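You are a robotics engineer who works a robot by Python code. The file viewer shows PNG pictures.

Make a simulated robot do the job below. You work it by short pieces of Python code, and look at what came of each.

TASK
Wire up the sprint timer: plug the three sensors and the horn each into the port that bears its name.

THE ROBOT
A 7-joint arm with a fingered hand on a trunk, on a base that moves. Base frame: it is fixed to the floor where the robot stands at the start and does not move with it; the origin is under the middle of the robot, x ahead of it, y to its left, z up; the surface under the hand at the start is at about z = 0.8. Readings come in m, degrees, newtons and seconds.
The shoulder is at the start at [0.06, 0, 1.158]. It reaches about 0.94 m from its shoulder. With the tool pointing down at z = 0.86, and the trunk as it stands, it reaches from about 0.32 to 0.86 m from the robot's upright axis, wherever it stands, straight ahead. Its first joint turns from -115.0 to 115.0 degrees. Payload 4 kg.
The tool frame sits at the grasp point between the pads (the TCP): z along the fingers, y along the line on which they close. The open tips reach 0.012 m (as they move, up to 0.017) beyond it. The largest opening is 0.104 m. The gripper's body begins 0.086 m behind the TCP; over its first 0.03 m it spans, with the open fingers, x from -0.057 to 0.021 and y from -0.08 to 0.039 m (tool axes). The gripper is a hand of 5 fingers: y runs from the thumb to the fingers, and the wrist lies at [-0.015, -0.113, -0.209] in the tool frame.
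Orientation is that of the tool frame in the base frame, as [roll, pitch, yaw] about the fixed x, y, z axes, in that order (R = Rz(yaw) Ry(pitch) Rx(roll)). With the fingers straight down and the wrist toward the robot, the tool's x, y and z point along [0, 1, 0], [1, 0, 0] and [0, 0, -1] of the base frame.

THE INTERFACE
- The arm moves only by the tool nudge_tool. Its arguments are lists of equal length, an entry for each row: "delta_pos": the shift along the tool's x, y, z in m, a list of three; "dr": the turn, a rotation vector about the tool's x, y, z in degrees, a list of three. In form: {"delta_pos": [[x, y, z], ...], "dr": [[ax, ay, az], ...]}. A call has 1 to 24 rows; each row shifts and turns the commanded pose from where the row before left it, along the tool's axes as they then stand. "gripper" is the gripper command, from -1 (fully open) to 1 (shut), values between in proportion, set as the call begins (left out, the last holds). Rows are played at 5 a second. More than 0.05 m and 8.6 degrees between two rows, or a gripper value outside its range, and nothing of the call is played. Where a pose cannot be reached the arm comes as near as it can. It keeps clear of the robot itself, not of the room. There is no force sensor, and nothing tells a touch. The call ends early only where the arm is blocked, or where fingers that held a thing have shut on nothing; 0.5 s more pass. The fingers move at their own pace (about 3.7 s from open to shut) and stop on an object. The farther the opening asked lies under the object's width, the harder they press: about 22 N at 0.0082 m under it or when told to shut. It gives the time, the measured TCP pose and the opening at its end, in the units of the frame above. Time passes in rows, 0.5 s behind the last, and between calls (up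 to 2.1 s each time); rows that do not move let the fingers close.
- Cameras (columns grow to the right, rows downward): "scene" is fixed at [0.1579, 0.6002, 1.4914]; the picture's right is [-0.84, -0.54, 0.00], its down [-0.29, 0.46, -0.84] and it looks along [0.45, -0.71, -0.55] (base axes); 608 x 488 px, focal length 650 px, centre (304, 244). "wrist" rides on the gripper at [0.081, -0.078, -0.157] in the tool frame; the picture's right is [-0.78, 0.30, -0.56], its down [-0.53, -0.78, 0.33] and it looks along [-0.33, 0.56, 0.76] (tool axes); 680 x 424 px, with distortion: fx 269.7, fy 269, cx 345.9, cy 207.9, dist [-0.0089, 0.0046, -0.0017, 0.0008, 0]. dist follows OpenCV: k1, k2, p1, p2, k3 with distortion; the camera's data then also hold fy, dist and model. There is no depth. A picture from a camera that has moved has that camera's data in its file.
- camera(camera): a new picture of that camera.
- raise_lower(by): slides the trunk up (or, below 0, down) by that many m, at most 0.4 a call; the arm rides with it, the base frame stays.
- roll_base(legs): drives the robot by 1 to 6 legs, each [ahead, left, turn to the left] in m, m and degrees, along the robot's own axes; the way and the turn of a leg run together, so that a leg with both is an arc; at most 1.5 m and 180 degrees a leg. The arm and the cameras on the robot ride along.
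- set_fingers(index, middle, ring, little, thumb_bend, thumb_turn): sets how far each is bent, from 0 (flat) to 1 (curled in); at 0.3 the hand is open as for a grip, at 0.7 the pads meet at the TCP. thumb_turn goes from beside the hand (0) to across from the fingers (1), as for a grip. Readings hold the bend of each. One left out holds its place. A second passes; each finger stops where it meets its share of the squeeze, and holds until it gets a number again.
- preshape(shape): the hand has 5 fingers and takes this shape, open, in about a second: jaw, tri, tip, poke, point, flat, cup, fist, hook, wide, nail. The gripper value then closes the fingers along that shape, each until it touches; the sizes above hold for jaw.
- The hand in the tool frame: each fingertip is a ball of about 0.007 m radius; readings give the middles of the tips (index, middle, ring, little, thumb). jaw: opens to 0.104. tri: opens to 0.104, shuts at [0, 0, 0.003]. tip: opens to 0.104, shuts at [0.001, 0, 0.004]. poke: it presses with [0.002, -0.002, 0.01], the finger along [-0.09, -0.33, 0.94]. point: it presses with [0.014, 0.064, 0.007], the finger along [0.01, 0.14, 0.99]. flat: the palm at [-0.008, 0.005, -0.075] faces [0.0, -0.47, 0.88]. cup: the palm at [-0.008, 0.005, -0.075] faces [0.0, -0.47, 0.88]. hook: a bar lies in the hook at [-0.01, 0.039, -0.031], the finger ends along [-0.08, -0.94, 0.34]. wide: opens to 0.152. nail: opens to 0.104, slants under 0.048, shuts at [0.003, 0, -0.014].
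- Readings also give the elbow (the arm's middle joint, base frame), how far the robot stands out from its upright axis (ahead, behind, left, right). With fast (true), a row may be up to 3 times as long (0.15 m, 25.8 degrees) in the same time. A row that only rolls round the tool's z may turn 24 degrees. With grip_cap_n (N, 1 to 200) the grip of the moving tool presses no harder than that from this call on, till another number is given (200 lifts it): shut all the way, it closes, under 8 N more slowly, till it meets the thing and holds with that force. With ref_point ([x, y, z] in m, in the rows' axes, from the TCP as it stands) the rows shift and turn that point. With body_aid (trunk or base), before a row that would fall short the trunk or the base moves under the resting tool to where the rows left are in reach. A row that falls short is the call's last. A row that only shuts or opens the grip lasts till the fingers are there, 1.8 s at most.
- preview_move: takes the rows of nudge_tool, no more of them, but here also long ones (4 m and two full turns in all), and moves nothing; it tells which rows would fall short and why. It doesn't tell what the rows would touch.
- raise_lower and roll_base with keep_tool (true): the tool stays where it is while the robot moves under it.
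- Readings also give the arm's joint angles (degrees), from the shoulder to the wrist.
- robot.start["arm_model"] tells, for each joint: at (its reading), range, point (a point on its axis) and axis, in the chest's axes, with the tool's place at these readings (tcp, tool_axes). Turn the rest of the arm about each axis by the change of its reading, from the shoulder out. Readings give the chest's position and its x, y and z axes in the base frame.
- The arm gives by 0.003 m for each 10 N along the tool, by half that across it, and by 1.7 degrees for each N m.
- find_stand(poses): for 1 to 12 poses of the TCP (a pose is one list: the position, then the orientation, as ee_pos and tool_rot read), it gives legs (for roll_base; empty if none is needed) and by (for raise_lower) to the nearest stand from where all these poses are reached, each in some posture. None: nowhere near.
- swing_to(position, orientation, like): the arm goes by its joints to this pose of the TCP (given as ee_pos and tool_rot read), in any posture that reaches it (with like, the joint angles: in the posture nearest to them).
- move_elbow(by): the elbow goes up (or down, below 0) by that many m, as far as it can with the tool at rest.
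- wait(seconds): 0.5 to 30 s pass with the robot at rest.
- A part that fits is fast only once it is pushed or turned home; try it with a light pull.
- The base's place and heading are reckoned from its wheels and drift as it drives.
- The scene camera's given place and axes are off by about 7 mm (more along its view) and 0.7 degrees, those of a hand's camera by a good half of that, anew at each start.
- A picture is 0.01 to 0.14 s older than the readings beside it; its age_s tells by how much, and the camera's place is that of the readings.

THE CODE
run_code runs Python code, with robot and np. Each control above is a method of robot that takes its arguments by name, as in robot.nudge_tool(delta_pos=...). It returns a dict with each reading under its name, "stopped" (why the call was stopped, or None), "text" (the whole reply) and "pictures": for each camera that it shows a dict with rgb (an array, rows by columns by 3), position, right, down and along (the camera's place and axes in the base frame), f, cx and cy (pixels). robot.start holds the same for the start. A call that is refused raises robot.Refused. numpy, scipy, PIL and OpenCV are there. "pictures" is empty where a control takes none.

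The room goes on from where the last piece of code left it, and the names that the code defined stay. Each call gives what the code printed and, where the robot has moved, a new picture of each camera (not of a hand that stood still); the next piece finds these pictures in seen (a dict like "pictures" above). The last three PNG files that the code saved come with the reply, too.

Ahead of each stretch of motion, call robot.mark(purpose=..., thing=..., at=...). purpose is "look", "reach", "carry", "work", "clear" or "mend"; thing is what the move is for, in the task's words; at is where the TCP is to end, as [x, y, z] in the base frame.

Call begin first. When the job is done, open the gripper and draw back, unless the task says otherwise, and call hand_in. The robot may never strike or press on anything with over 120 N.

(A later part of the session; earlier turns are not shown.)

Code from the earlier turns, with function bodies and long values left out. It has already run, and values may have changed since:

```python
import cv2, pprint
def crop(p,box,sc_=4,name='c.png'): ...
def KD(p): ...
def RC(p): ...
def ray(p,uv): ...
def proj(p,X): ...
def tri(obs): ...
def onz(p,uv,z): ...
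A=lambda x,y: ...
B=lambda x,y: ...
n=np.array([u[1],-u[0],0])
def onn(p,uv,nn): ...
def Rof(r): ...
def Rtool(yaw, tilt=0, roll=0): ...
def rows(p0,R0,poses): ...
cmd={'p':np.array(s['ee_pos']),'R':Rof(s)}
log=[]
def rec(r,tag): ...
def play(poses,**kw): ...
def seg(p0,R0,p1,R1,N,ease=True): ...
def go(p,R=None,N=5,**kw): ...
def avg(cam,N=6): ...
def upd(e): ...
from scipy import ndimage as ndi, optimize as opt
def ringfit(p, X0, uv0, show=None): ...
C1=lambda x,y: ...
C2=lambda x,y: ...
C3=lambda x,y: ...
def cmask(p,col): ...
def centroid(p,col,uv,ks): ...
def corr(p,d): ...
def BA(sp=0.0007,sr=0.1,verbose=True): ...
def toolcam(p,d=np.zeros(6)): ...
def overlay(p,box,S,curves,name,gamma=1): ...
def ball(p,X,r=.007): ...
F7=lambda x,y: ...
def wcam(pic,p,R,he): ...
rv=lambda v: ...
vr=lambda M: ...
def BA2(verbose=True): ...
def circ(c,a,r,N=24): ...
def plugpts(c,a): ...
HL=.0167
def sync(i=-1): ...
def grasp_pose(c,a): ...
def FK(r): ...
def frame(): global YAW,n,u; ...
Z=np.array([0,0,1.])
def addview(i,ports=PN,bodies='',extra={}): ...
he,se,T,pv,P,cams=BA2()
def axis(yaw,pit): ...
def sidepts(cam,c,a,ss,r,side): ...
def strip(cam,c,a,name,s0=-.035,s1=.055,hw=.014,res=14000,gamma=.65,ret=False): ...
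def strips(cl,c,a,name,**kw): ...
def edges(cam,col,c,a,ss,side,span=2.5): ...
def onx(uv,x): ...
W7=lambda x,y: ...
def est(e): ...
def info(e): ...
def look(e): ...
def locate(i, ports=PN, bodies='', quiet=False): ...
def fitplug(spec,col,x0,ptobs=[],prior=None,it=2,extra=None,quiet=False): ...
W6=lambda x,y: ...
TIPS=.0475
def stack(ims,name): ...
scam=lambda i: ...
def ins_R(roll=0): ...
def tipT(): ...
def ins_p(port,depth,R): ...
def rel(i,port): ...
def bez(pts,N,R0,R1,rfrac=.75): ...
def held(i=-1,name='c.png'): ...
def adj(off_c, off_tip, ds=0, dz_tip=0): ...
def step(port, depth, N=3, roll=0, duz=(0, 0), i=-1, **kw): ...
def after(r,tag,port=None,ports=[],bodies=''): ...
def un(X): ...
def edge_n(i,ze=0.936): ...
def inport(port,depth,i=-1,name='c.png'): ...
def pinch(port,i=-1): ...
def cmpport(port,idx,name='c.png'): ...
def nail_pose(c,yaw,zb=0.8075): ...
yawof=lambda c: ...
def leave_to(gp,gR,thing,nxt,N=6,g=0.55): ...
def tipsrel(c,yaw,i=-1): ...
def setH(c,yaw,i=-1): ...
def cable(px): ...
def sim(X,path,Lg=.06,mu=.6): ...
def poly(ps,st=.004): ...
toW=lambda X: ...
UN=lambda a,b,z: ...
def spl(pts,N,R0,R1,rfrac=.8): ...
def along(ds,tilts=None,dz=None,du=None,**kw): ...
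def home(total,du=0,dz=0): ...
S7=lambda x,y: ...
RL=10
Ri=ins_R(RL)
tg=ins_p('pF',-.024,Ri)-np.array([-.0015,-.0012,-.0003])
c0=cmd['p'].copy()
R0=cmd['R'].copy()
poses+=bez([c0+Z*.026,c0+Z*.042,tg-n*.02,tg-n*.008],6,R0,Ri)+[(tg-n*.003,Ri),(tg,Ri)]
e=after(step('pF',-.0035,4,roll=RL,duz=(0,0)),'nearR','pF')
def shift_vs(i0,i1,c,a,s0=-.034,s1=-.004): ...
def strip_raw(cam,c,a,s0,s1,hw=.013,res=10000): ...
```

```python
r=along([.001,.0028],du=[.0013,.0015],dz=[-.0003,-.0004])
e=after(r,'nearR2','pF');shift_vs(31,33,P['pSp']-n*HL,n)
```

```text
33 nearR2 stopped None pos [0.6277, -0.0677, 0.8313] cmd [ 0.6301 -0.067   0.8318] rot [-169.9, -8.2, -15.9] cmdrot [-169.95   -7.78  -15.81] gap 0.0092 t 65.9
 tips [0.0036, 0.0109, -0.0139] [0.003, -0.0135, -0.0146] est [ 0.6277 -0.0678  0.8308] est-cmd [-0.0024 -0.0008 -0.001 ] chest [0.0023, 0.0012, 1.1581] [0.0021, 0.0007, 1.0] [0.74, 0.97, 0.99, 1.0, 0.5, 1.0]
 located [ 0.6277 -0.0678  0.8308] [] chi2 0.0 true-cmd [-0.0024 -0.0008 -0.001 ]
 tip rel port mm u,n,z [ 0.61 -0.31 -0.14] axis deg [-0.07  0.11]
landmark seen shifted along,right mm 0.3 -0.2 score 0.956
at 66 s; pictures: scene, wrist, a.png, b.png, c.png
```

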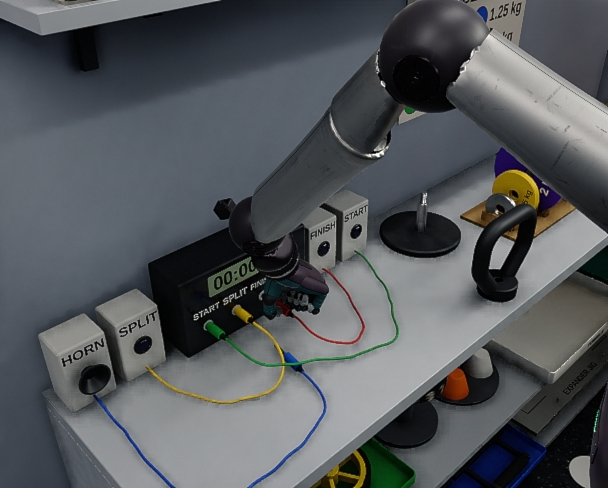

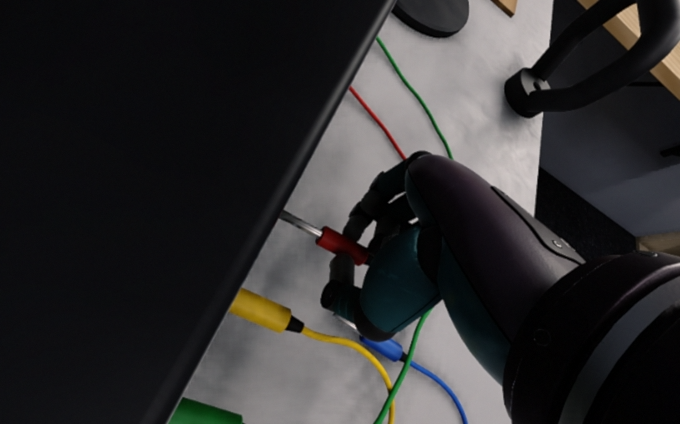

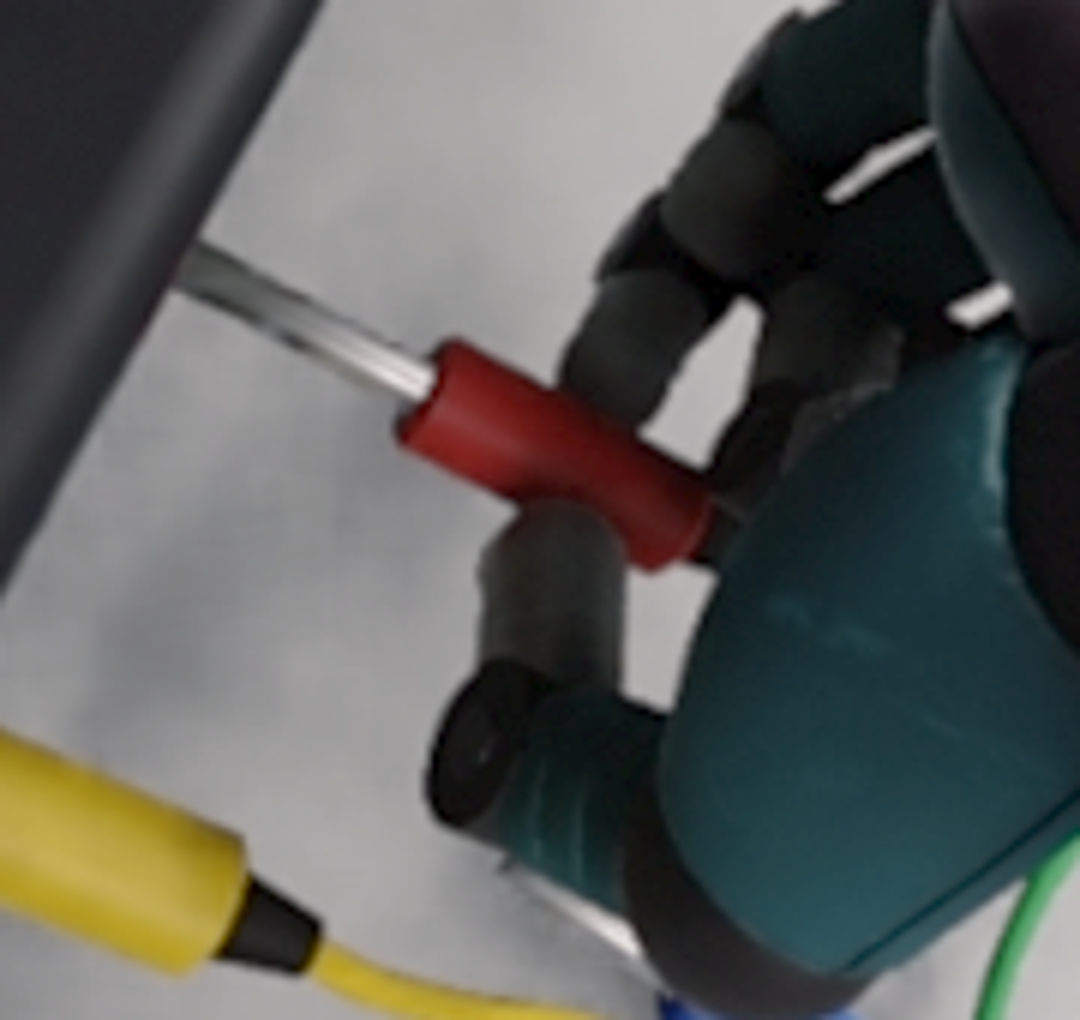

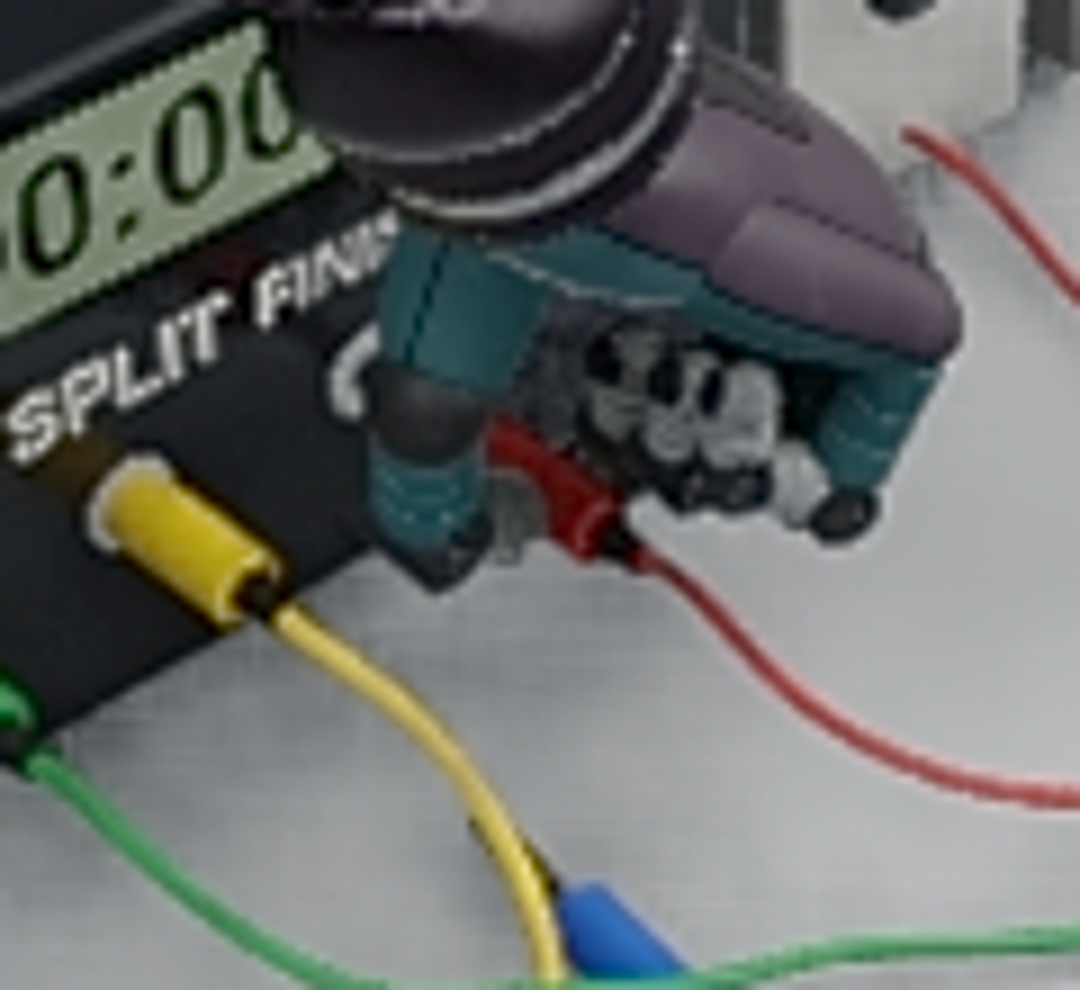

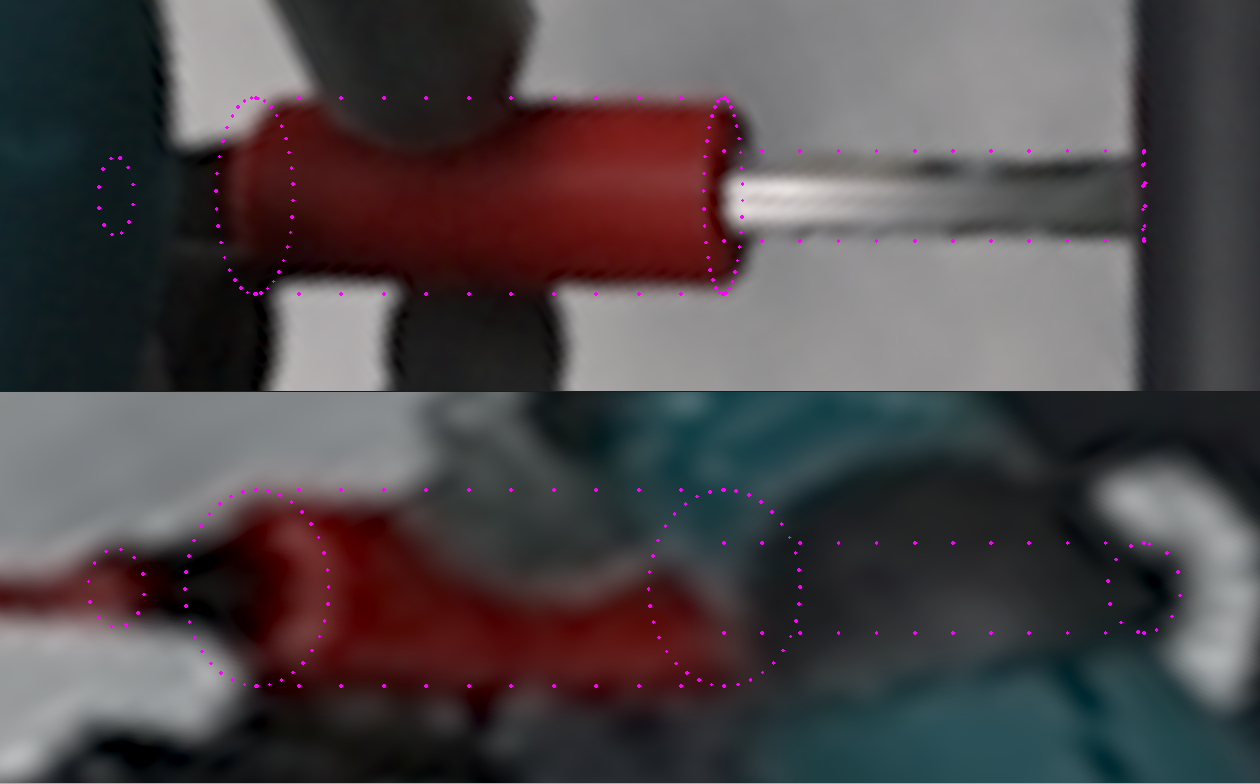

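```python
robot.mark(purpose='work',thing='plug of the FINISH sensor into the FINISH port',at=ins_p('pF',.031,ins_R(RL)).tolist())
e=after(along([.002,.0045,.007]),'inR1','pF')
```

```text
34 inR1 stopped None pos [0.6348, -0.0692, 0.8288] cmd [ 0.6369 -0.0687  0.8318] rot [-169.9, -8.2, -15.9] cmdrot [-169.95   -7.78  -15.81] gap 0.0092 t 66.9
 tips [0.0036, 0.0109, -0.0139] [0.003, -0.0135, -0.0146] est [ 0.634  -0.0694  0.83  ] est-cmd [-0.0029 -0.0007 -0.0018] chest [0.0022, 0.0011, 1.1581] [0.0021, 0.0007, 1.0] [0.74, 0.97, 0.99, 1.0, 0.5, 1.0]
 located [ 0.634  -0.0694  0.83  ] [] chi2 0.0 true-cmd [-0.0029 -0.0007 -0.0018]
 tip rel port mm u,n,z [ 0.45  6.17 -0.95] axis deg [-0.16  0.13]
at 67 s; pictures: scene, wrist, a.png, b.png, c.png
```

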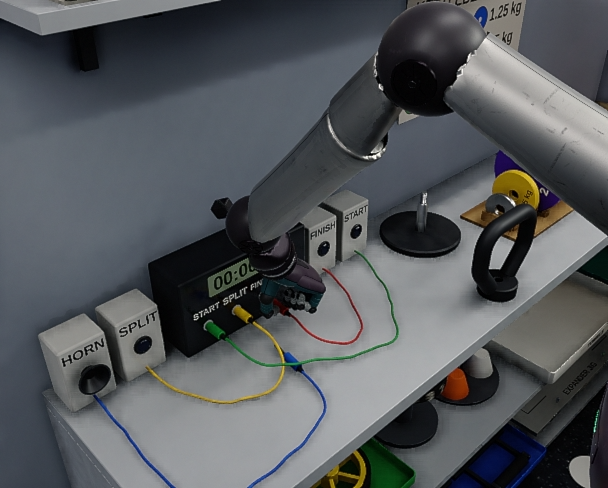

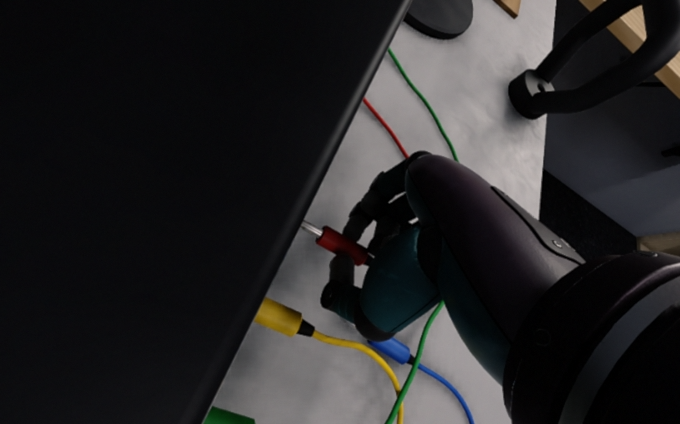

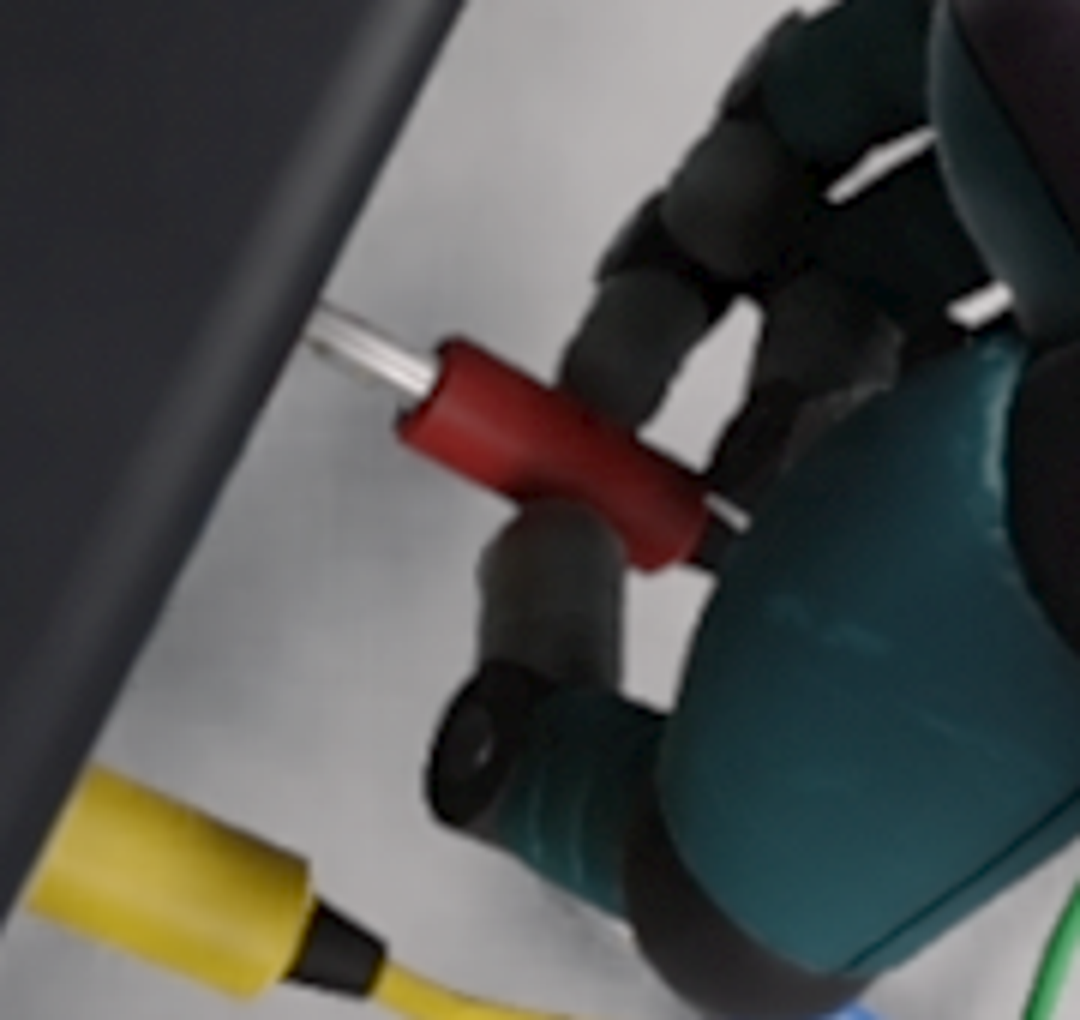

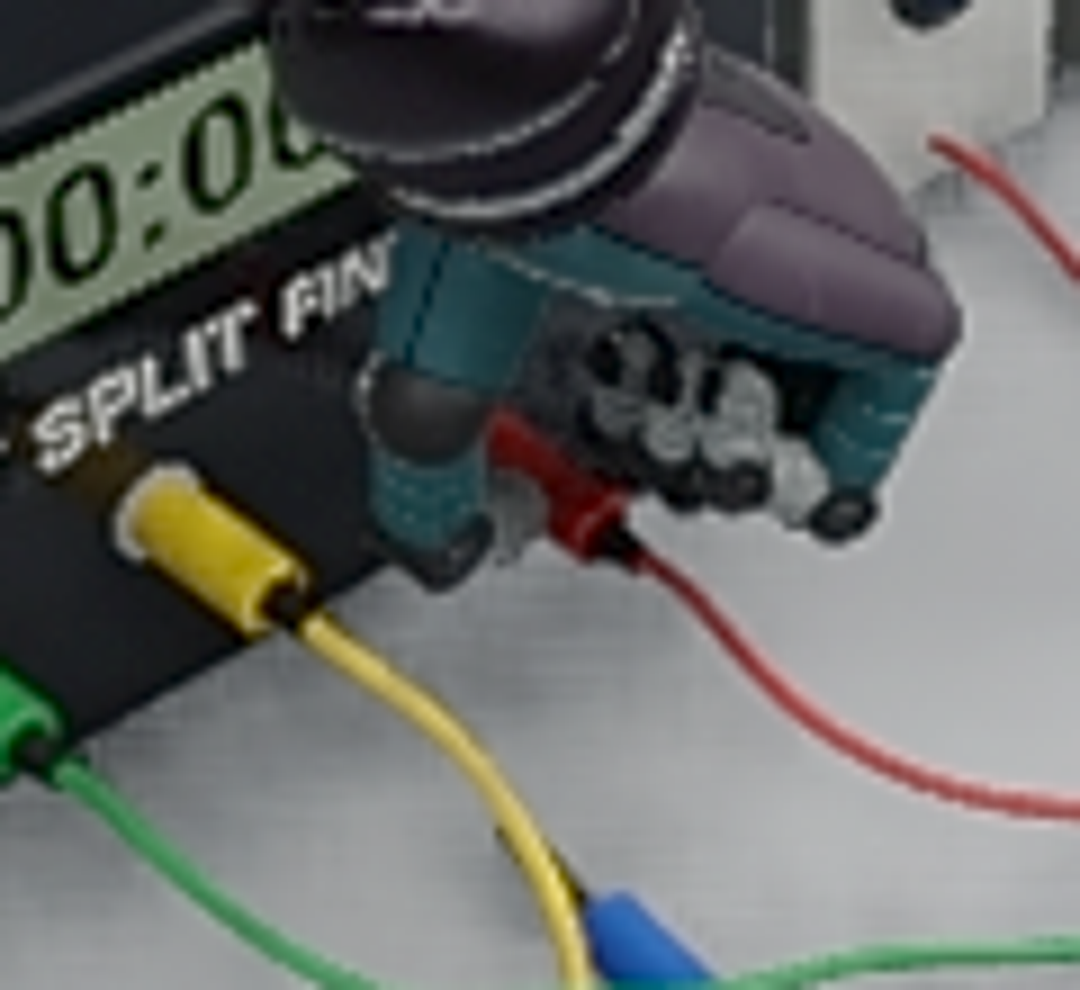

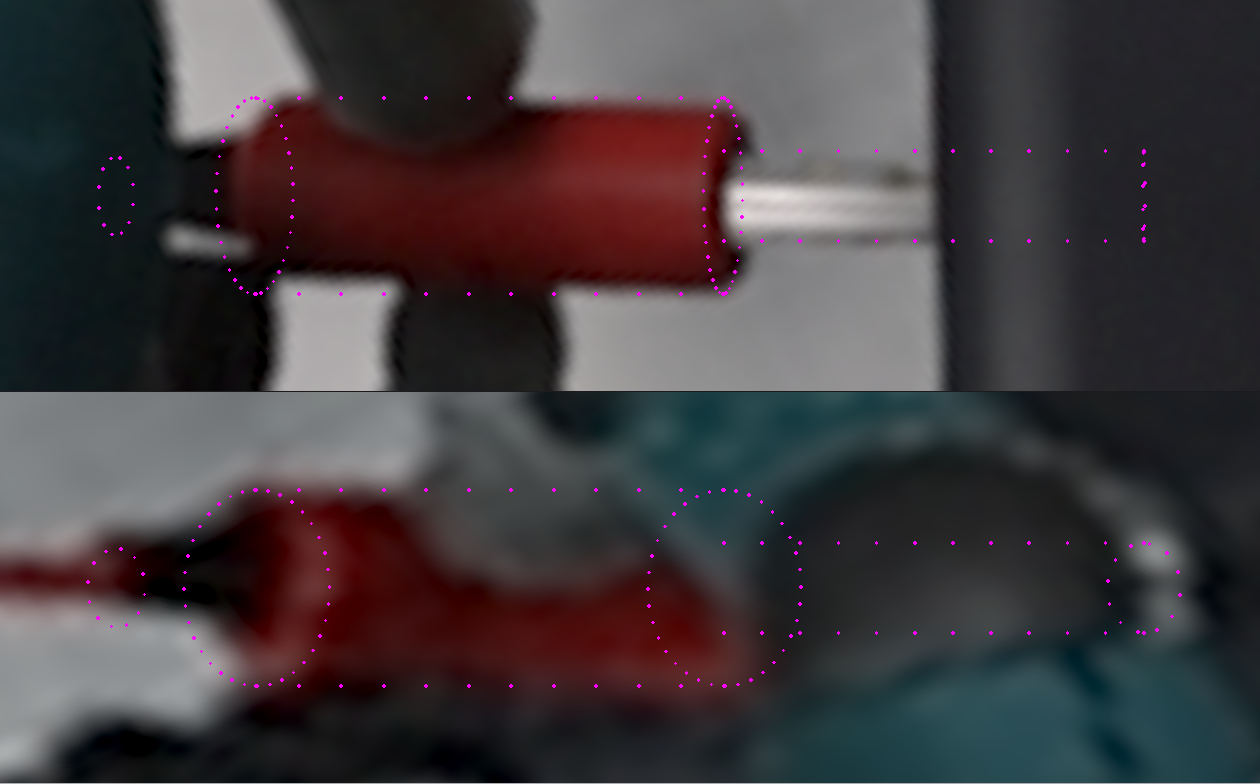

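```python
e=after(home(.031,-.0005,.0005),'homeR');dn=pinch('pF');inport('pF',TIPS-HL)
```

```text
35 homeR stopped None pos [0.6602, -0.0766, 0.831] cmd [ 0.6668 -0.0767  0.8323] rot [-170.0, -8.1, -16.0] cmdrot [-169.95   -7.78  -15.81] gap 0.0077 t 69.8
 tips [0.0044, 0.0102, -0.0137] [0.0015, -0.0117, -0.0159] est [ 0.6594 -0.0766  0.8307] est-cmd [-0.0074  0.0002 -0.0016] chest [0.0016, 0.0015, 1.1572] [0.001, 0.001, 1.0] [0.75, 1.0, 1.0, 1.0, 0.5, 1.0]
 located [ 0.6594 -0.0766  0.8307] [] chi2 0.0 true-cmd [-0.0074  0.0002 -0.0016]
 pinch rel port [ -0.2 -18.3  -0.2]
at 70 s; pictures: scene, wrist, a.png, b.png, c.png
```

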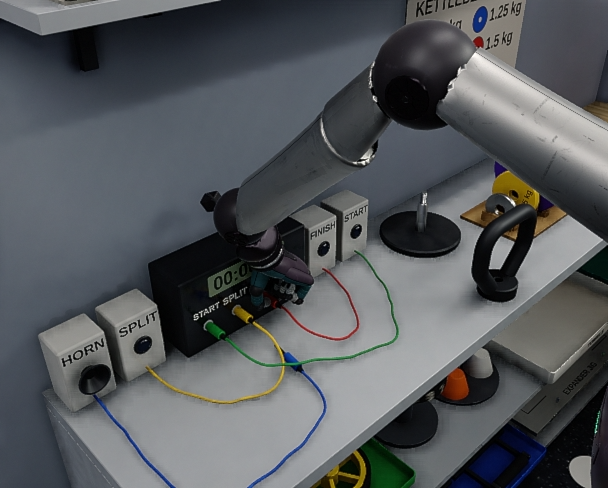

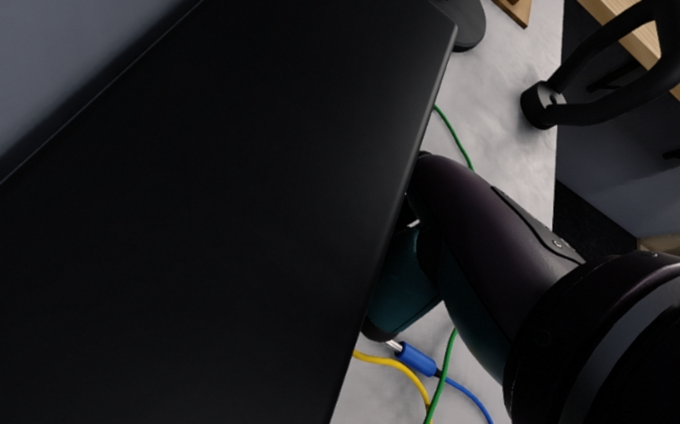

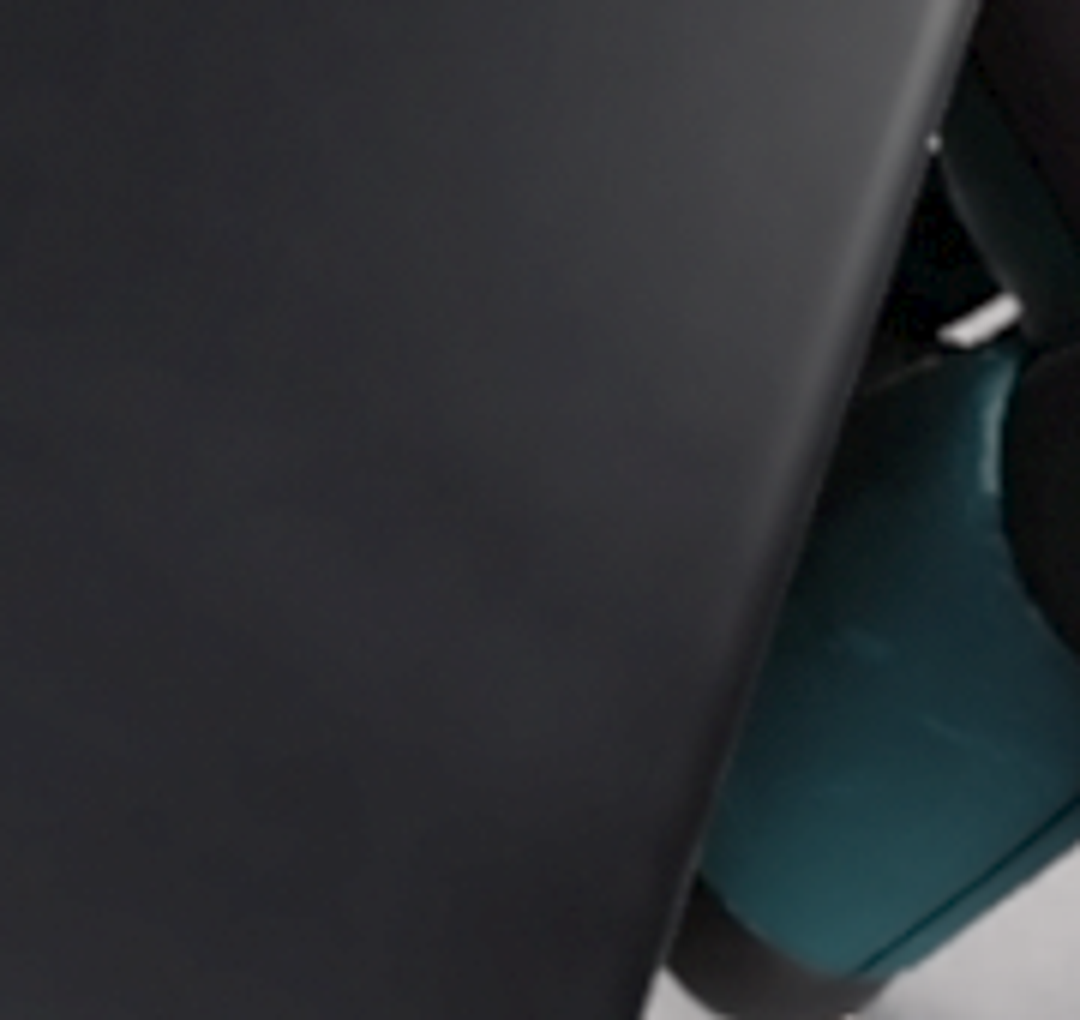

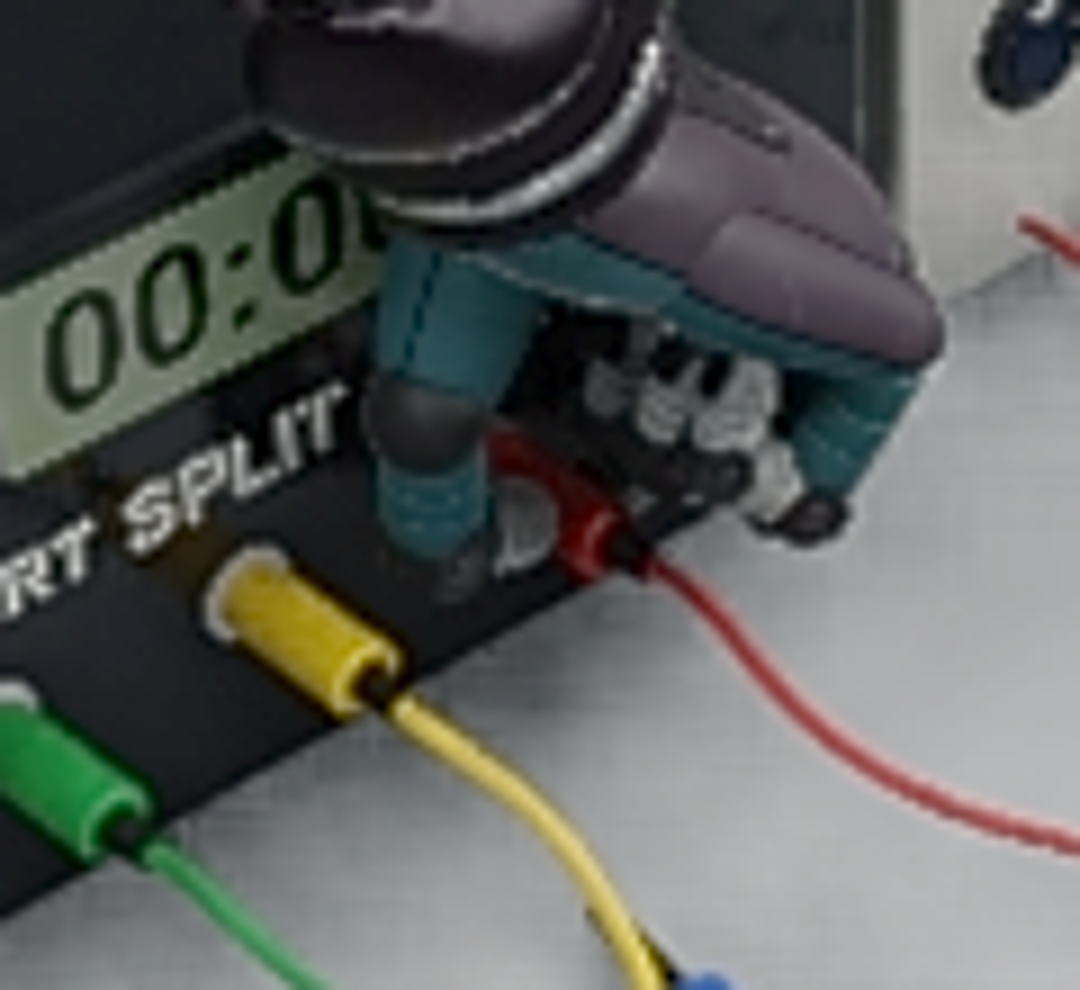

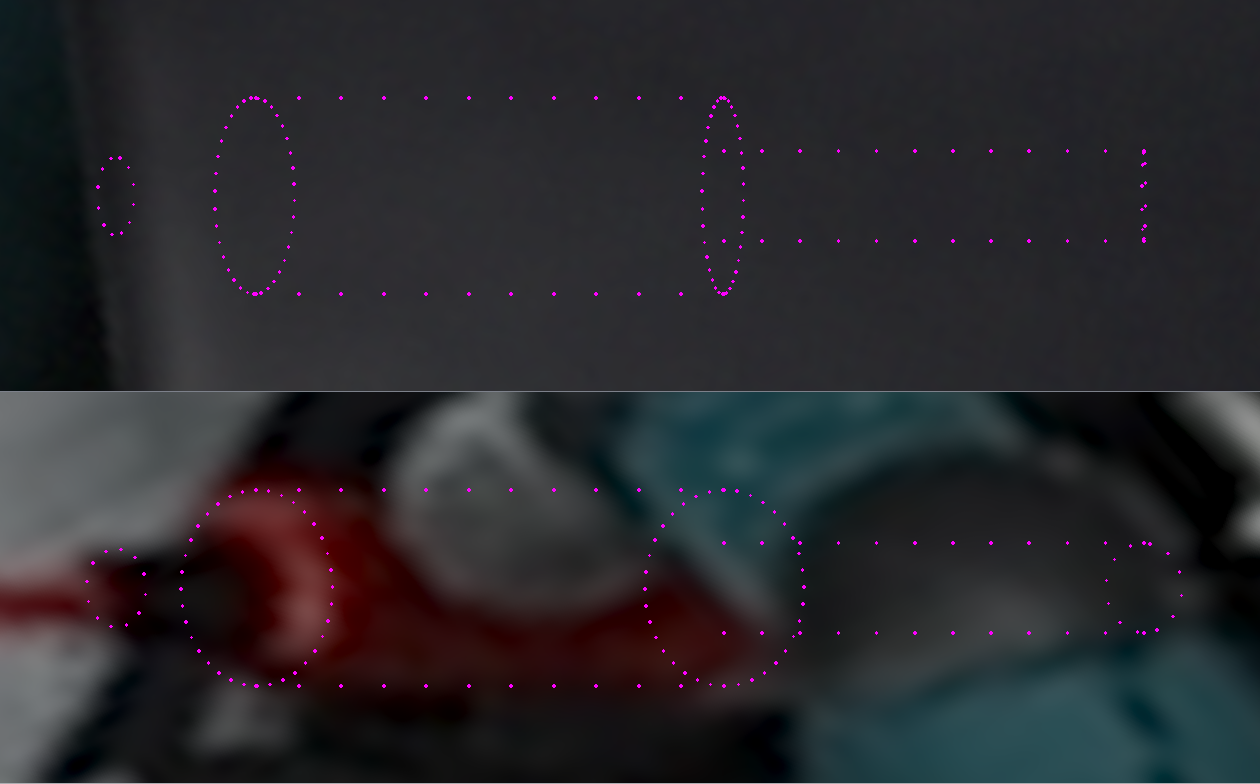

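```python
r=along([.002,.002,-.0015,-.0045]);print(r['ee_pos'],r['stopped'])
robot.mark(purpose='work',thing='light pull on the FINISH plug',at=(cmd['p']-n*.005).tolist())
r=along([-.001,-.003,-.005],grip_cap_n=3)
e=after(r,'pullR');dn=pinch('pF');cmpport('pF',[-2,-1])
def ridge(p,col,box,th):
    m=cmask(p,col) if col!='g' else (p['rgb'][...,1].astype(float)-p['rgb'][...,[0,2]].max(2))/(p['rgb'].astype(float).sum(2)+30)
    x0,y0,x1,y1=box;m=cv2.resize(m[y0:y1,x0:x1],None,fx=4,fy=4,interpolation=cv2.INTER_CUBIC)>th
    d=ndi.gaussian_filter(ndi.distance_transform_edt(m),1.5)
    k=m&(((d>=np.roll(d,1,0))&(d>=np.roll(d,-1,0)))|((d>=np.roll(d,1,1))&(d>=np.roll(d,-1,1))))&(d>.8*ndi.maximum_filter(d,9))
    yy,xx=np.nonzero(k);return np.c_[(xx+.5)/4-.5+x0,(yy+.5)/4-.5+y0]
from scipy.spatial import cKDTree
def cable3d(col,iw,isc,sbox,wbox,th,stp=25):
    s_=ridge(scam(isc),col,sbox,th);w_=cKDTree(ridge(cams[iw],col,wbox,th));out=[]
    for uv in s_[::3]:
        o,d=ray(cams['sc'],uv);zs=np.arange(.8,.852,.0004);X=o+np.outer((zs-o[2])/d[2],d);dd=w_.query(proj(cams[iw],X))[0]
        if dd.min()<.6:out.append(X[dd.argmin()])
    return np.array(out)
ab=axis(yawof('b'),0);lb=np.cross(Z,ab)
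inb=lambda X:np.c_[(X-P['bbody'])@ab,(X-P['bbody'])@lb,X[:,2]-.8005]*1e3
CY=cable3d('y',32,36,(250,318,295,400),(290,320,420,424),.13);CG=cable3d('g',32,36,(225,335,380,375),(350,300,450,424),.08)
for C in (CY,CG):
    q=inb(C);q=q[np.argsort(q[:,1])];print(q[::max(1,len(q)//16)].round(0).tolist())
overlay(cams[34],(280,270,480,424),6,[],'a.png',.8);overlay(e['s'],(220,290,400,410),7,[],'b.png',.8)
```

```text
[0.6589, -0.0763, 0.8307] None
36 pullR stopped None pos [0.6548, -0.0766, 0.8319] cmd [ 0.6576 -0.0744  0.8323] rot [-170.0, -8.3, -15.8] cmdrot [-169.95   -7.78  -15.81] gap 0.0082 t 72.1
 tips [0.0032, 0.0105, -0.0124] [0.0033, -0.0136, -0.015] est [ 0.6555 -0.0761  0.8314] est-cmd [-0.0021 -0.0016 -0.0008] chest [0.0033, -0.0005, 1.1585] [0.0025, 0.0007, 1.0] [0.74, 0.99, 1.0, 1.0, 0.5, 1.0]
 located [ 0.6555 -0.0761  0.8314] [] chi2 0.0 true-cmd [-0.0021 -0.0016 -0.0008]
 pinch rel port [ -0.7 -22.3   0.5]
[[27.0, 12.0, 33.0], [29.0, 13.0, 35.0], [30.0, 13.0, 36.0], [18.0, 13.0, 30.0], [5.0, 14.0, 15.0], [3.0, 14.0, 15.0], [11.0, 15.0, 32.0], [3.0, 16.0, 23.0], [53.0, 17.0, 44.0], [57.0, 18.0, 44.0], [62.0, 20.0, 45.0], [68.0, 20.0, 45.0], [8.0, 22.0, 48.0], [-13.0, 24.0, 18.0], [-22.0, 32.0, 15.0], [-25.0, 37.0, 13.0], [-28.0, 41.0, 12.0]]
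[[-26.0, -39.0, 10.0], [-24.0, -34.0, 11.0], [-23.0, -31.0, 11.0], [-22.0, -26.0, 13.0], [-21.0, -23.0, 13.0], [-21.0, -17.0, 14.0], [-20.0, -12.0, 15.0], [-21.0, -6.0, 16.0], [-20.0, -2.0, 17.0], [-20.0, 1.0, 17.0], [-18.0, 9.0, 20.0], [-17.0, 13.0, 21.0], [-16.0, 17.0, 22.0], [-14.0, 20.0, 23.0], [-13.0, 24.0, 24.0], [-12.0, 27.0, 25.0], [-11.0, 30.0, 25.0], [-10.0, 35.0, 27.0], [-9.0, 39.0, 27.0], [-8.0, 41.0, 27.0]]
at 72 s; pictures: scene, wrist, c.png, a.png, b.png
```

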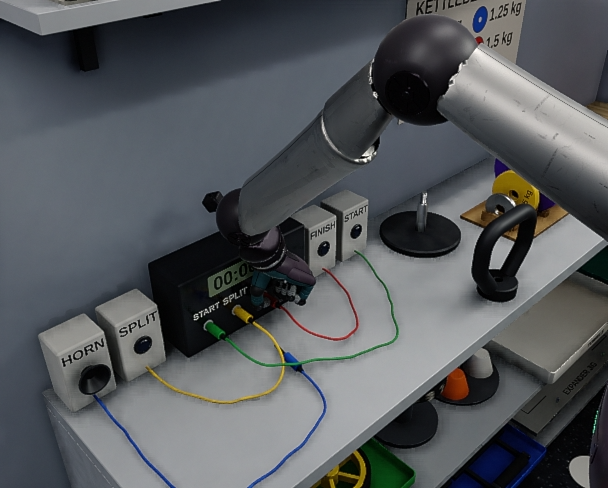

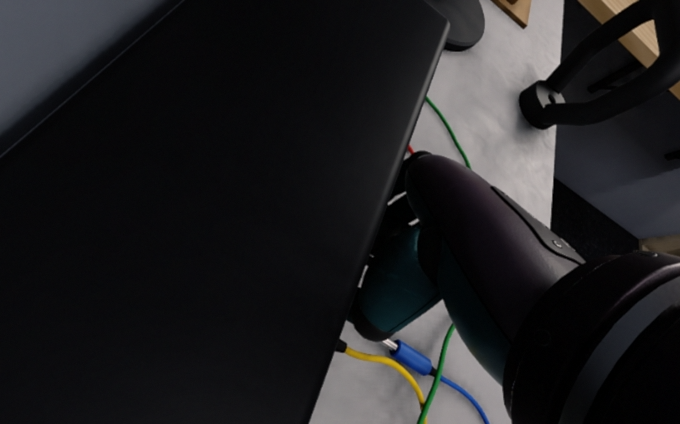

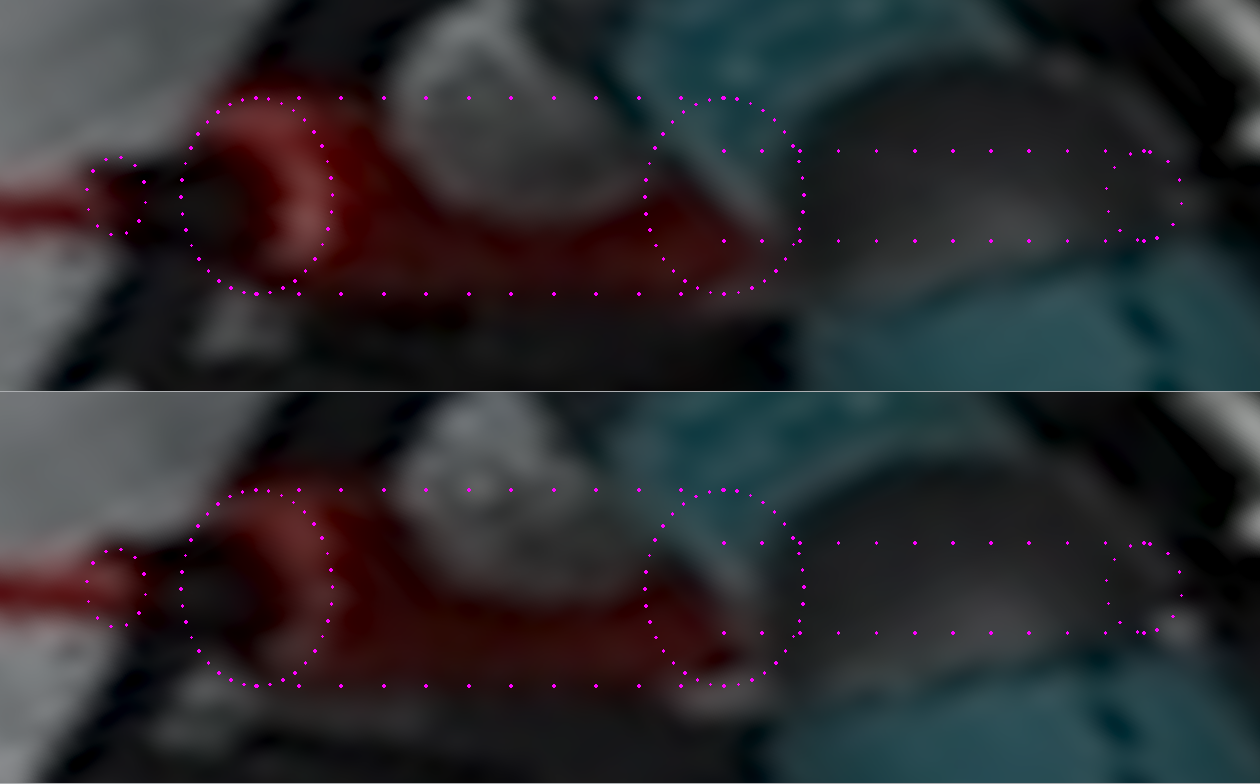

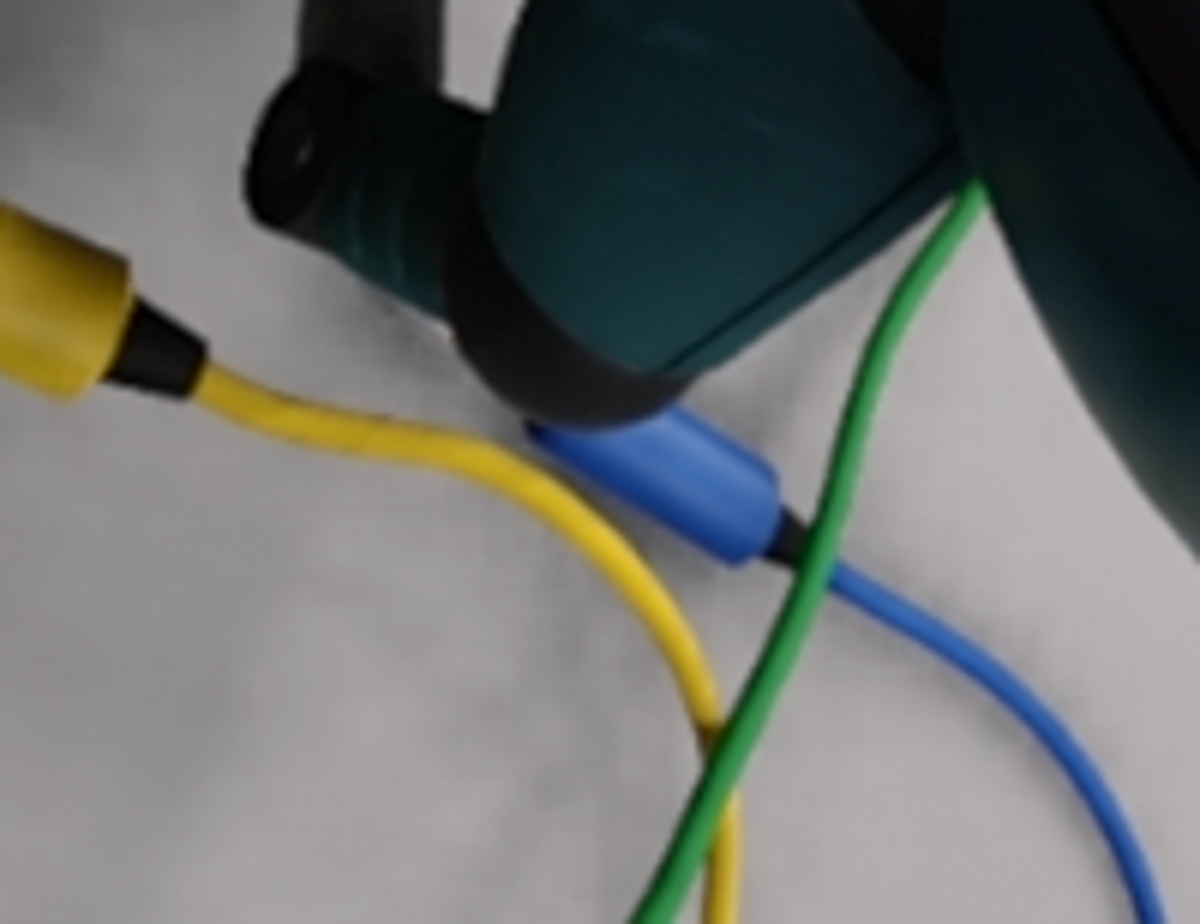

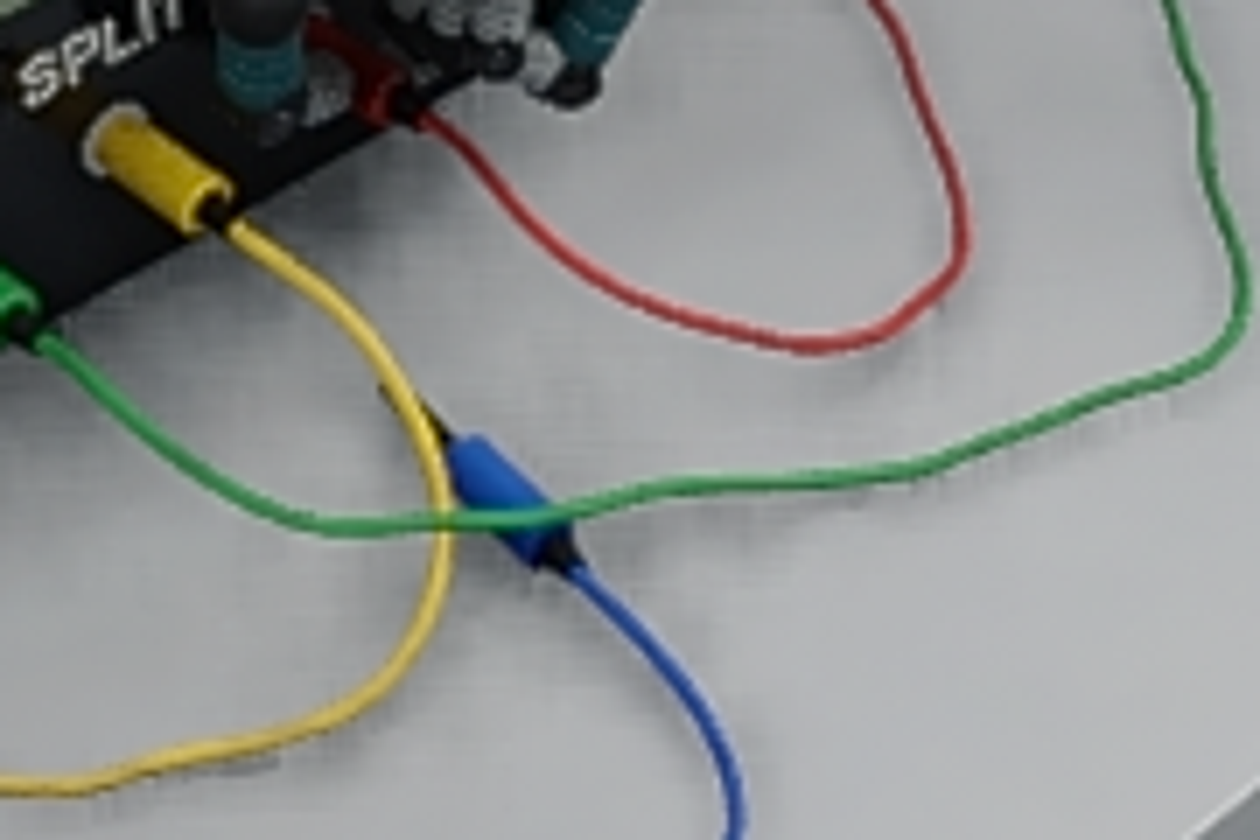

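```python
bb=P['bbody']-ab*.0005;byaw=yawof('b')
gp,gR=nail_pose(bb,byaw)
c0=cmd['p'].copy();R0=cmd['R'].copy();up=c0+Z*.024-n*.02
robot.mark(purpose='clear',thing='plug of the FINISH sensor',at=up.tolist())
play([(c0,R0),(c0,R0),(c0+Z*.006-n*.002,R0),(c0+Z*.016-n*.009,R0),(up,R0)],gripper=.56)
robot.mark(purpose='reach',thing='plug of the horn',at=gp.tolist())
off=np.array([-.0025,-.0005,-.0003])
hv=gp-off+ab*.017-lb*.023+Z*.026;mid=hv+n*.01;mid[2]=up[2]+.006
r=play(bez([up,mid,hv],6,R0,gR))
e=after(r,'hoverB',None,['pH']);i=len(log)-1;tipsrel(bb,byaw)
stack([strip(cams[i],bb,ab,None,ret=True),strip(cams[i],P['pF']-n*HL,n,None,ret=True),strip(cams[i],P['pS']-n*HL,n,None,ret=True)],'c.png')
```

```text
37 hoverB stopped None pos [0.5764, -0.0378, 0.8181] cmd [ 0.5789 -0.0361  0.8188] rot [-179.9, -8.3, -22.2] cmdrot [180.    -8.   -21.94] gap 0.023 t 75.7
 tips [0.0019, 0.019, -0.0129] [0.002, -0.0204, -0.0146] est [ 0.5765 -0.0379  0.8174] est-cmd [-0.0024 -0.0018 -0.0014] chest [0.002, 0.0014, 1.1571] [0.002, 0.0011, 1.0] [0.71, 0.93, 0.95, 0.96, 0.5, 1.0]
 located [ 0.5767 -0.0376  0.817 ] ['pH'] chi2 1.5 true-cmd [-0.0022 -0.0015 -0.0017]
  finger 0 along,left mm 13.4 -43.8 z 0.8301
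  finger 4 along,left mm 13.4 -4.4 z 0.8318
at 76 s; pictures: scene, wrist, a.png, b.png, c.png
```

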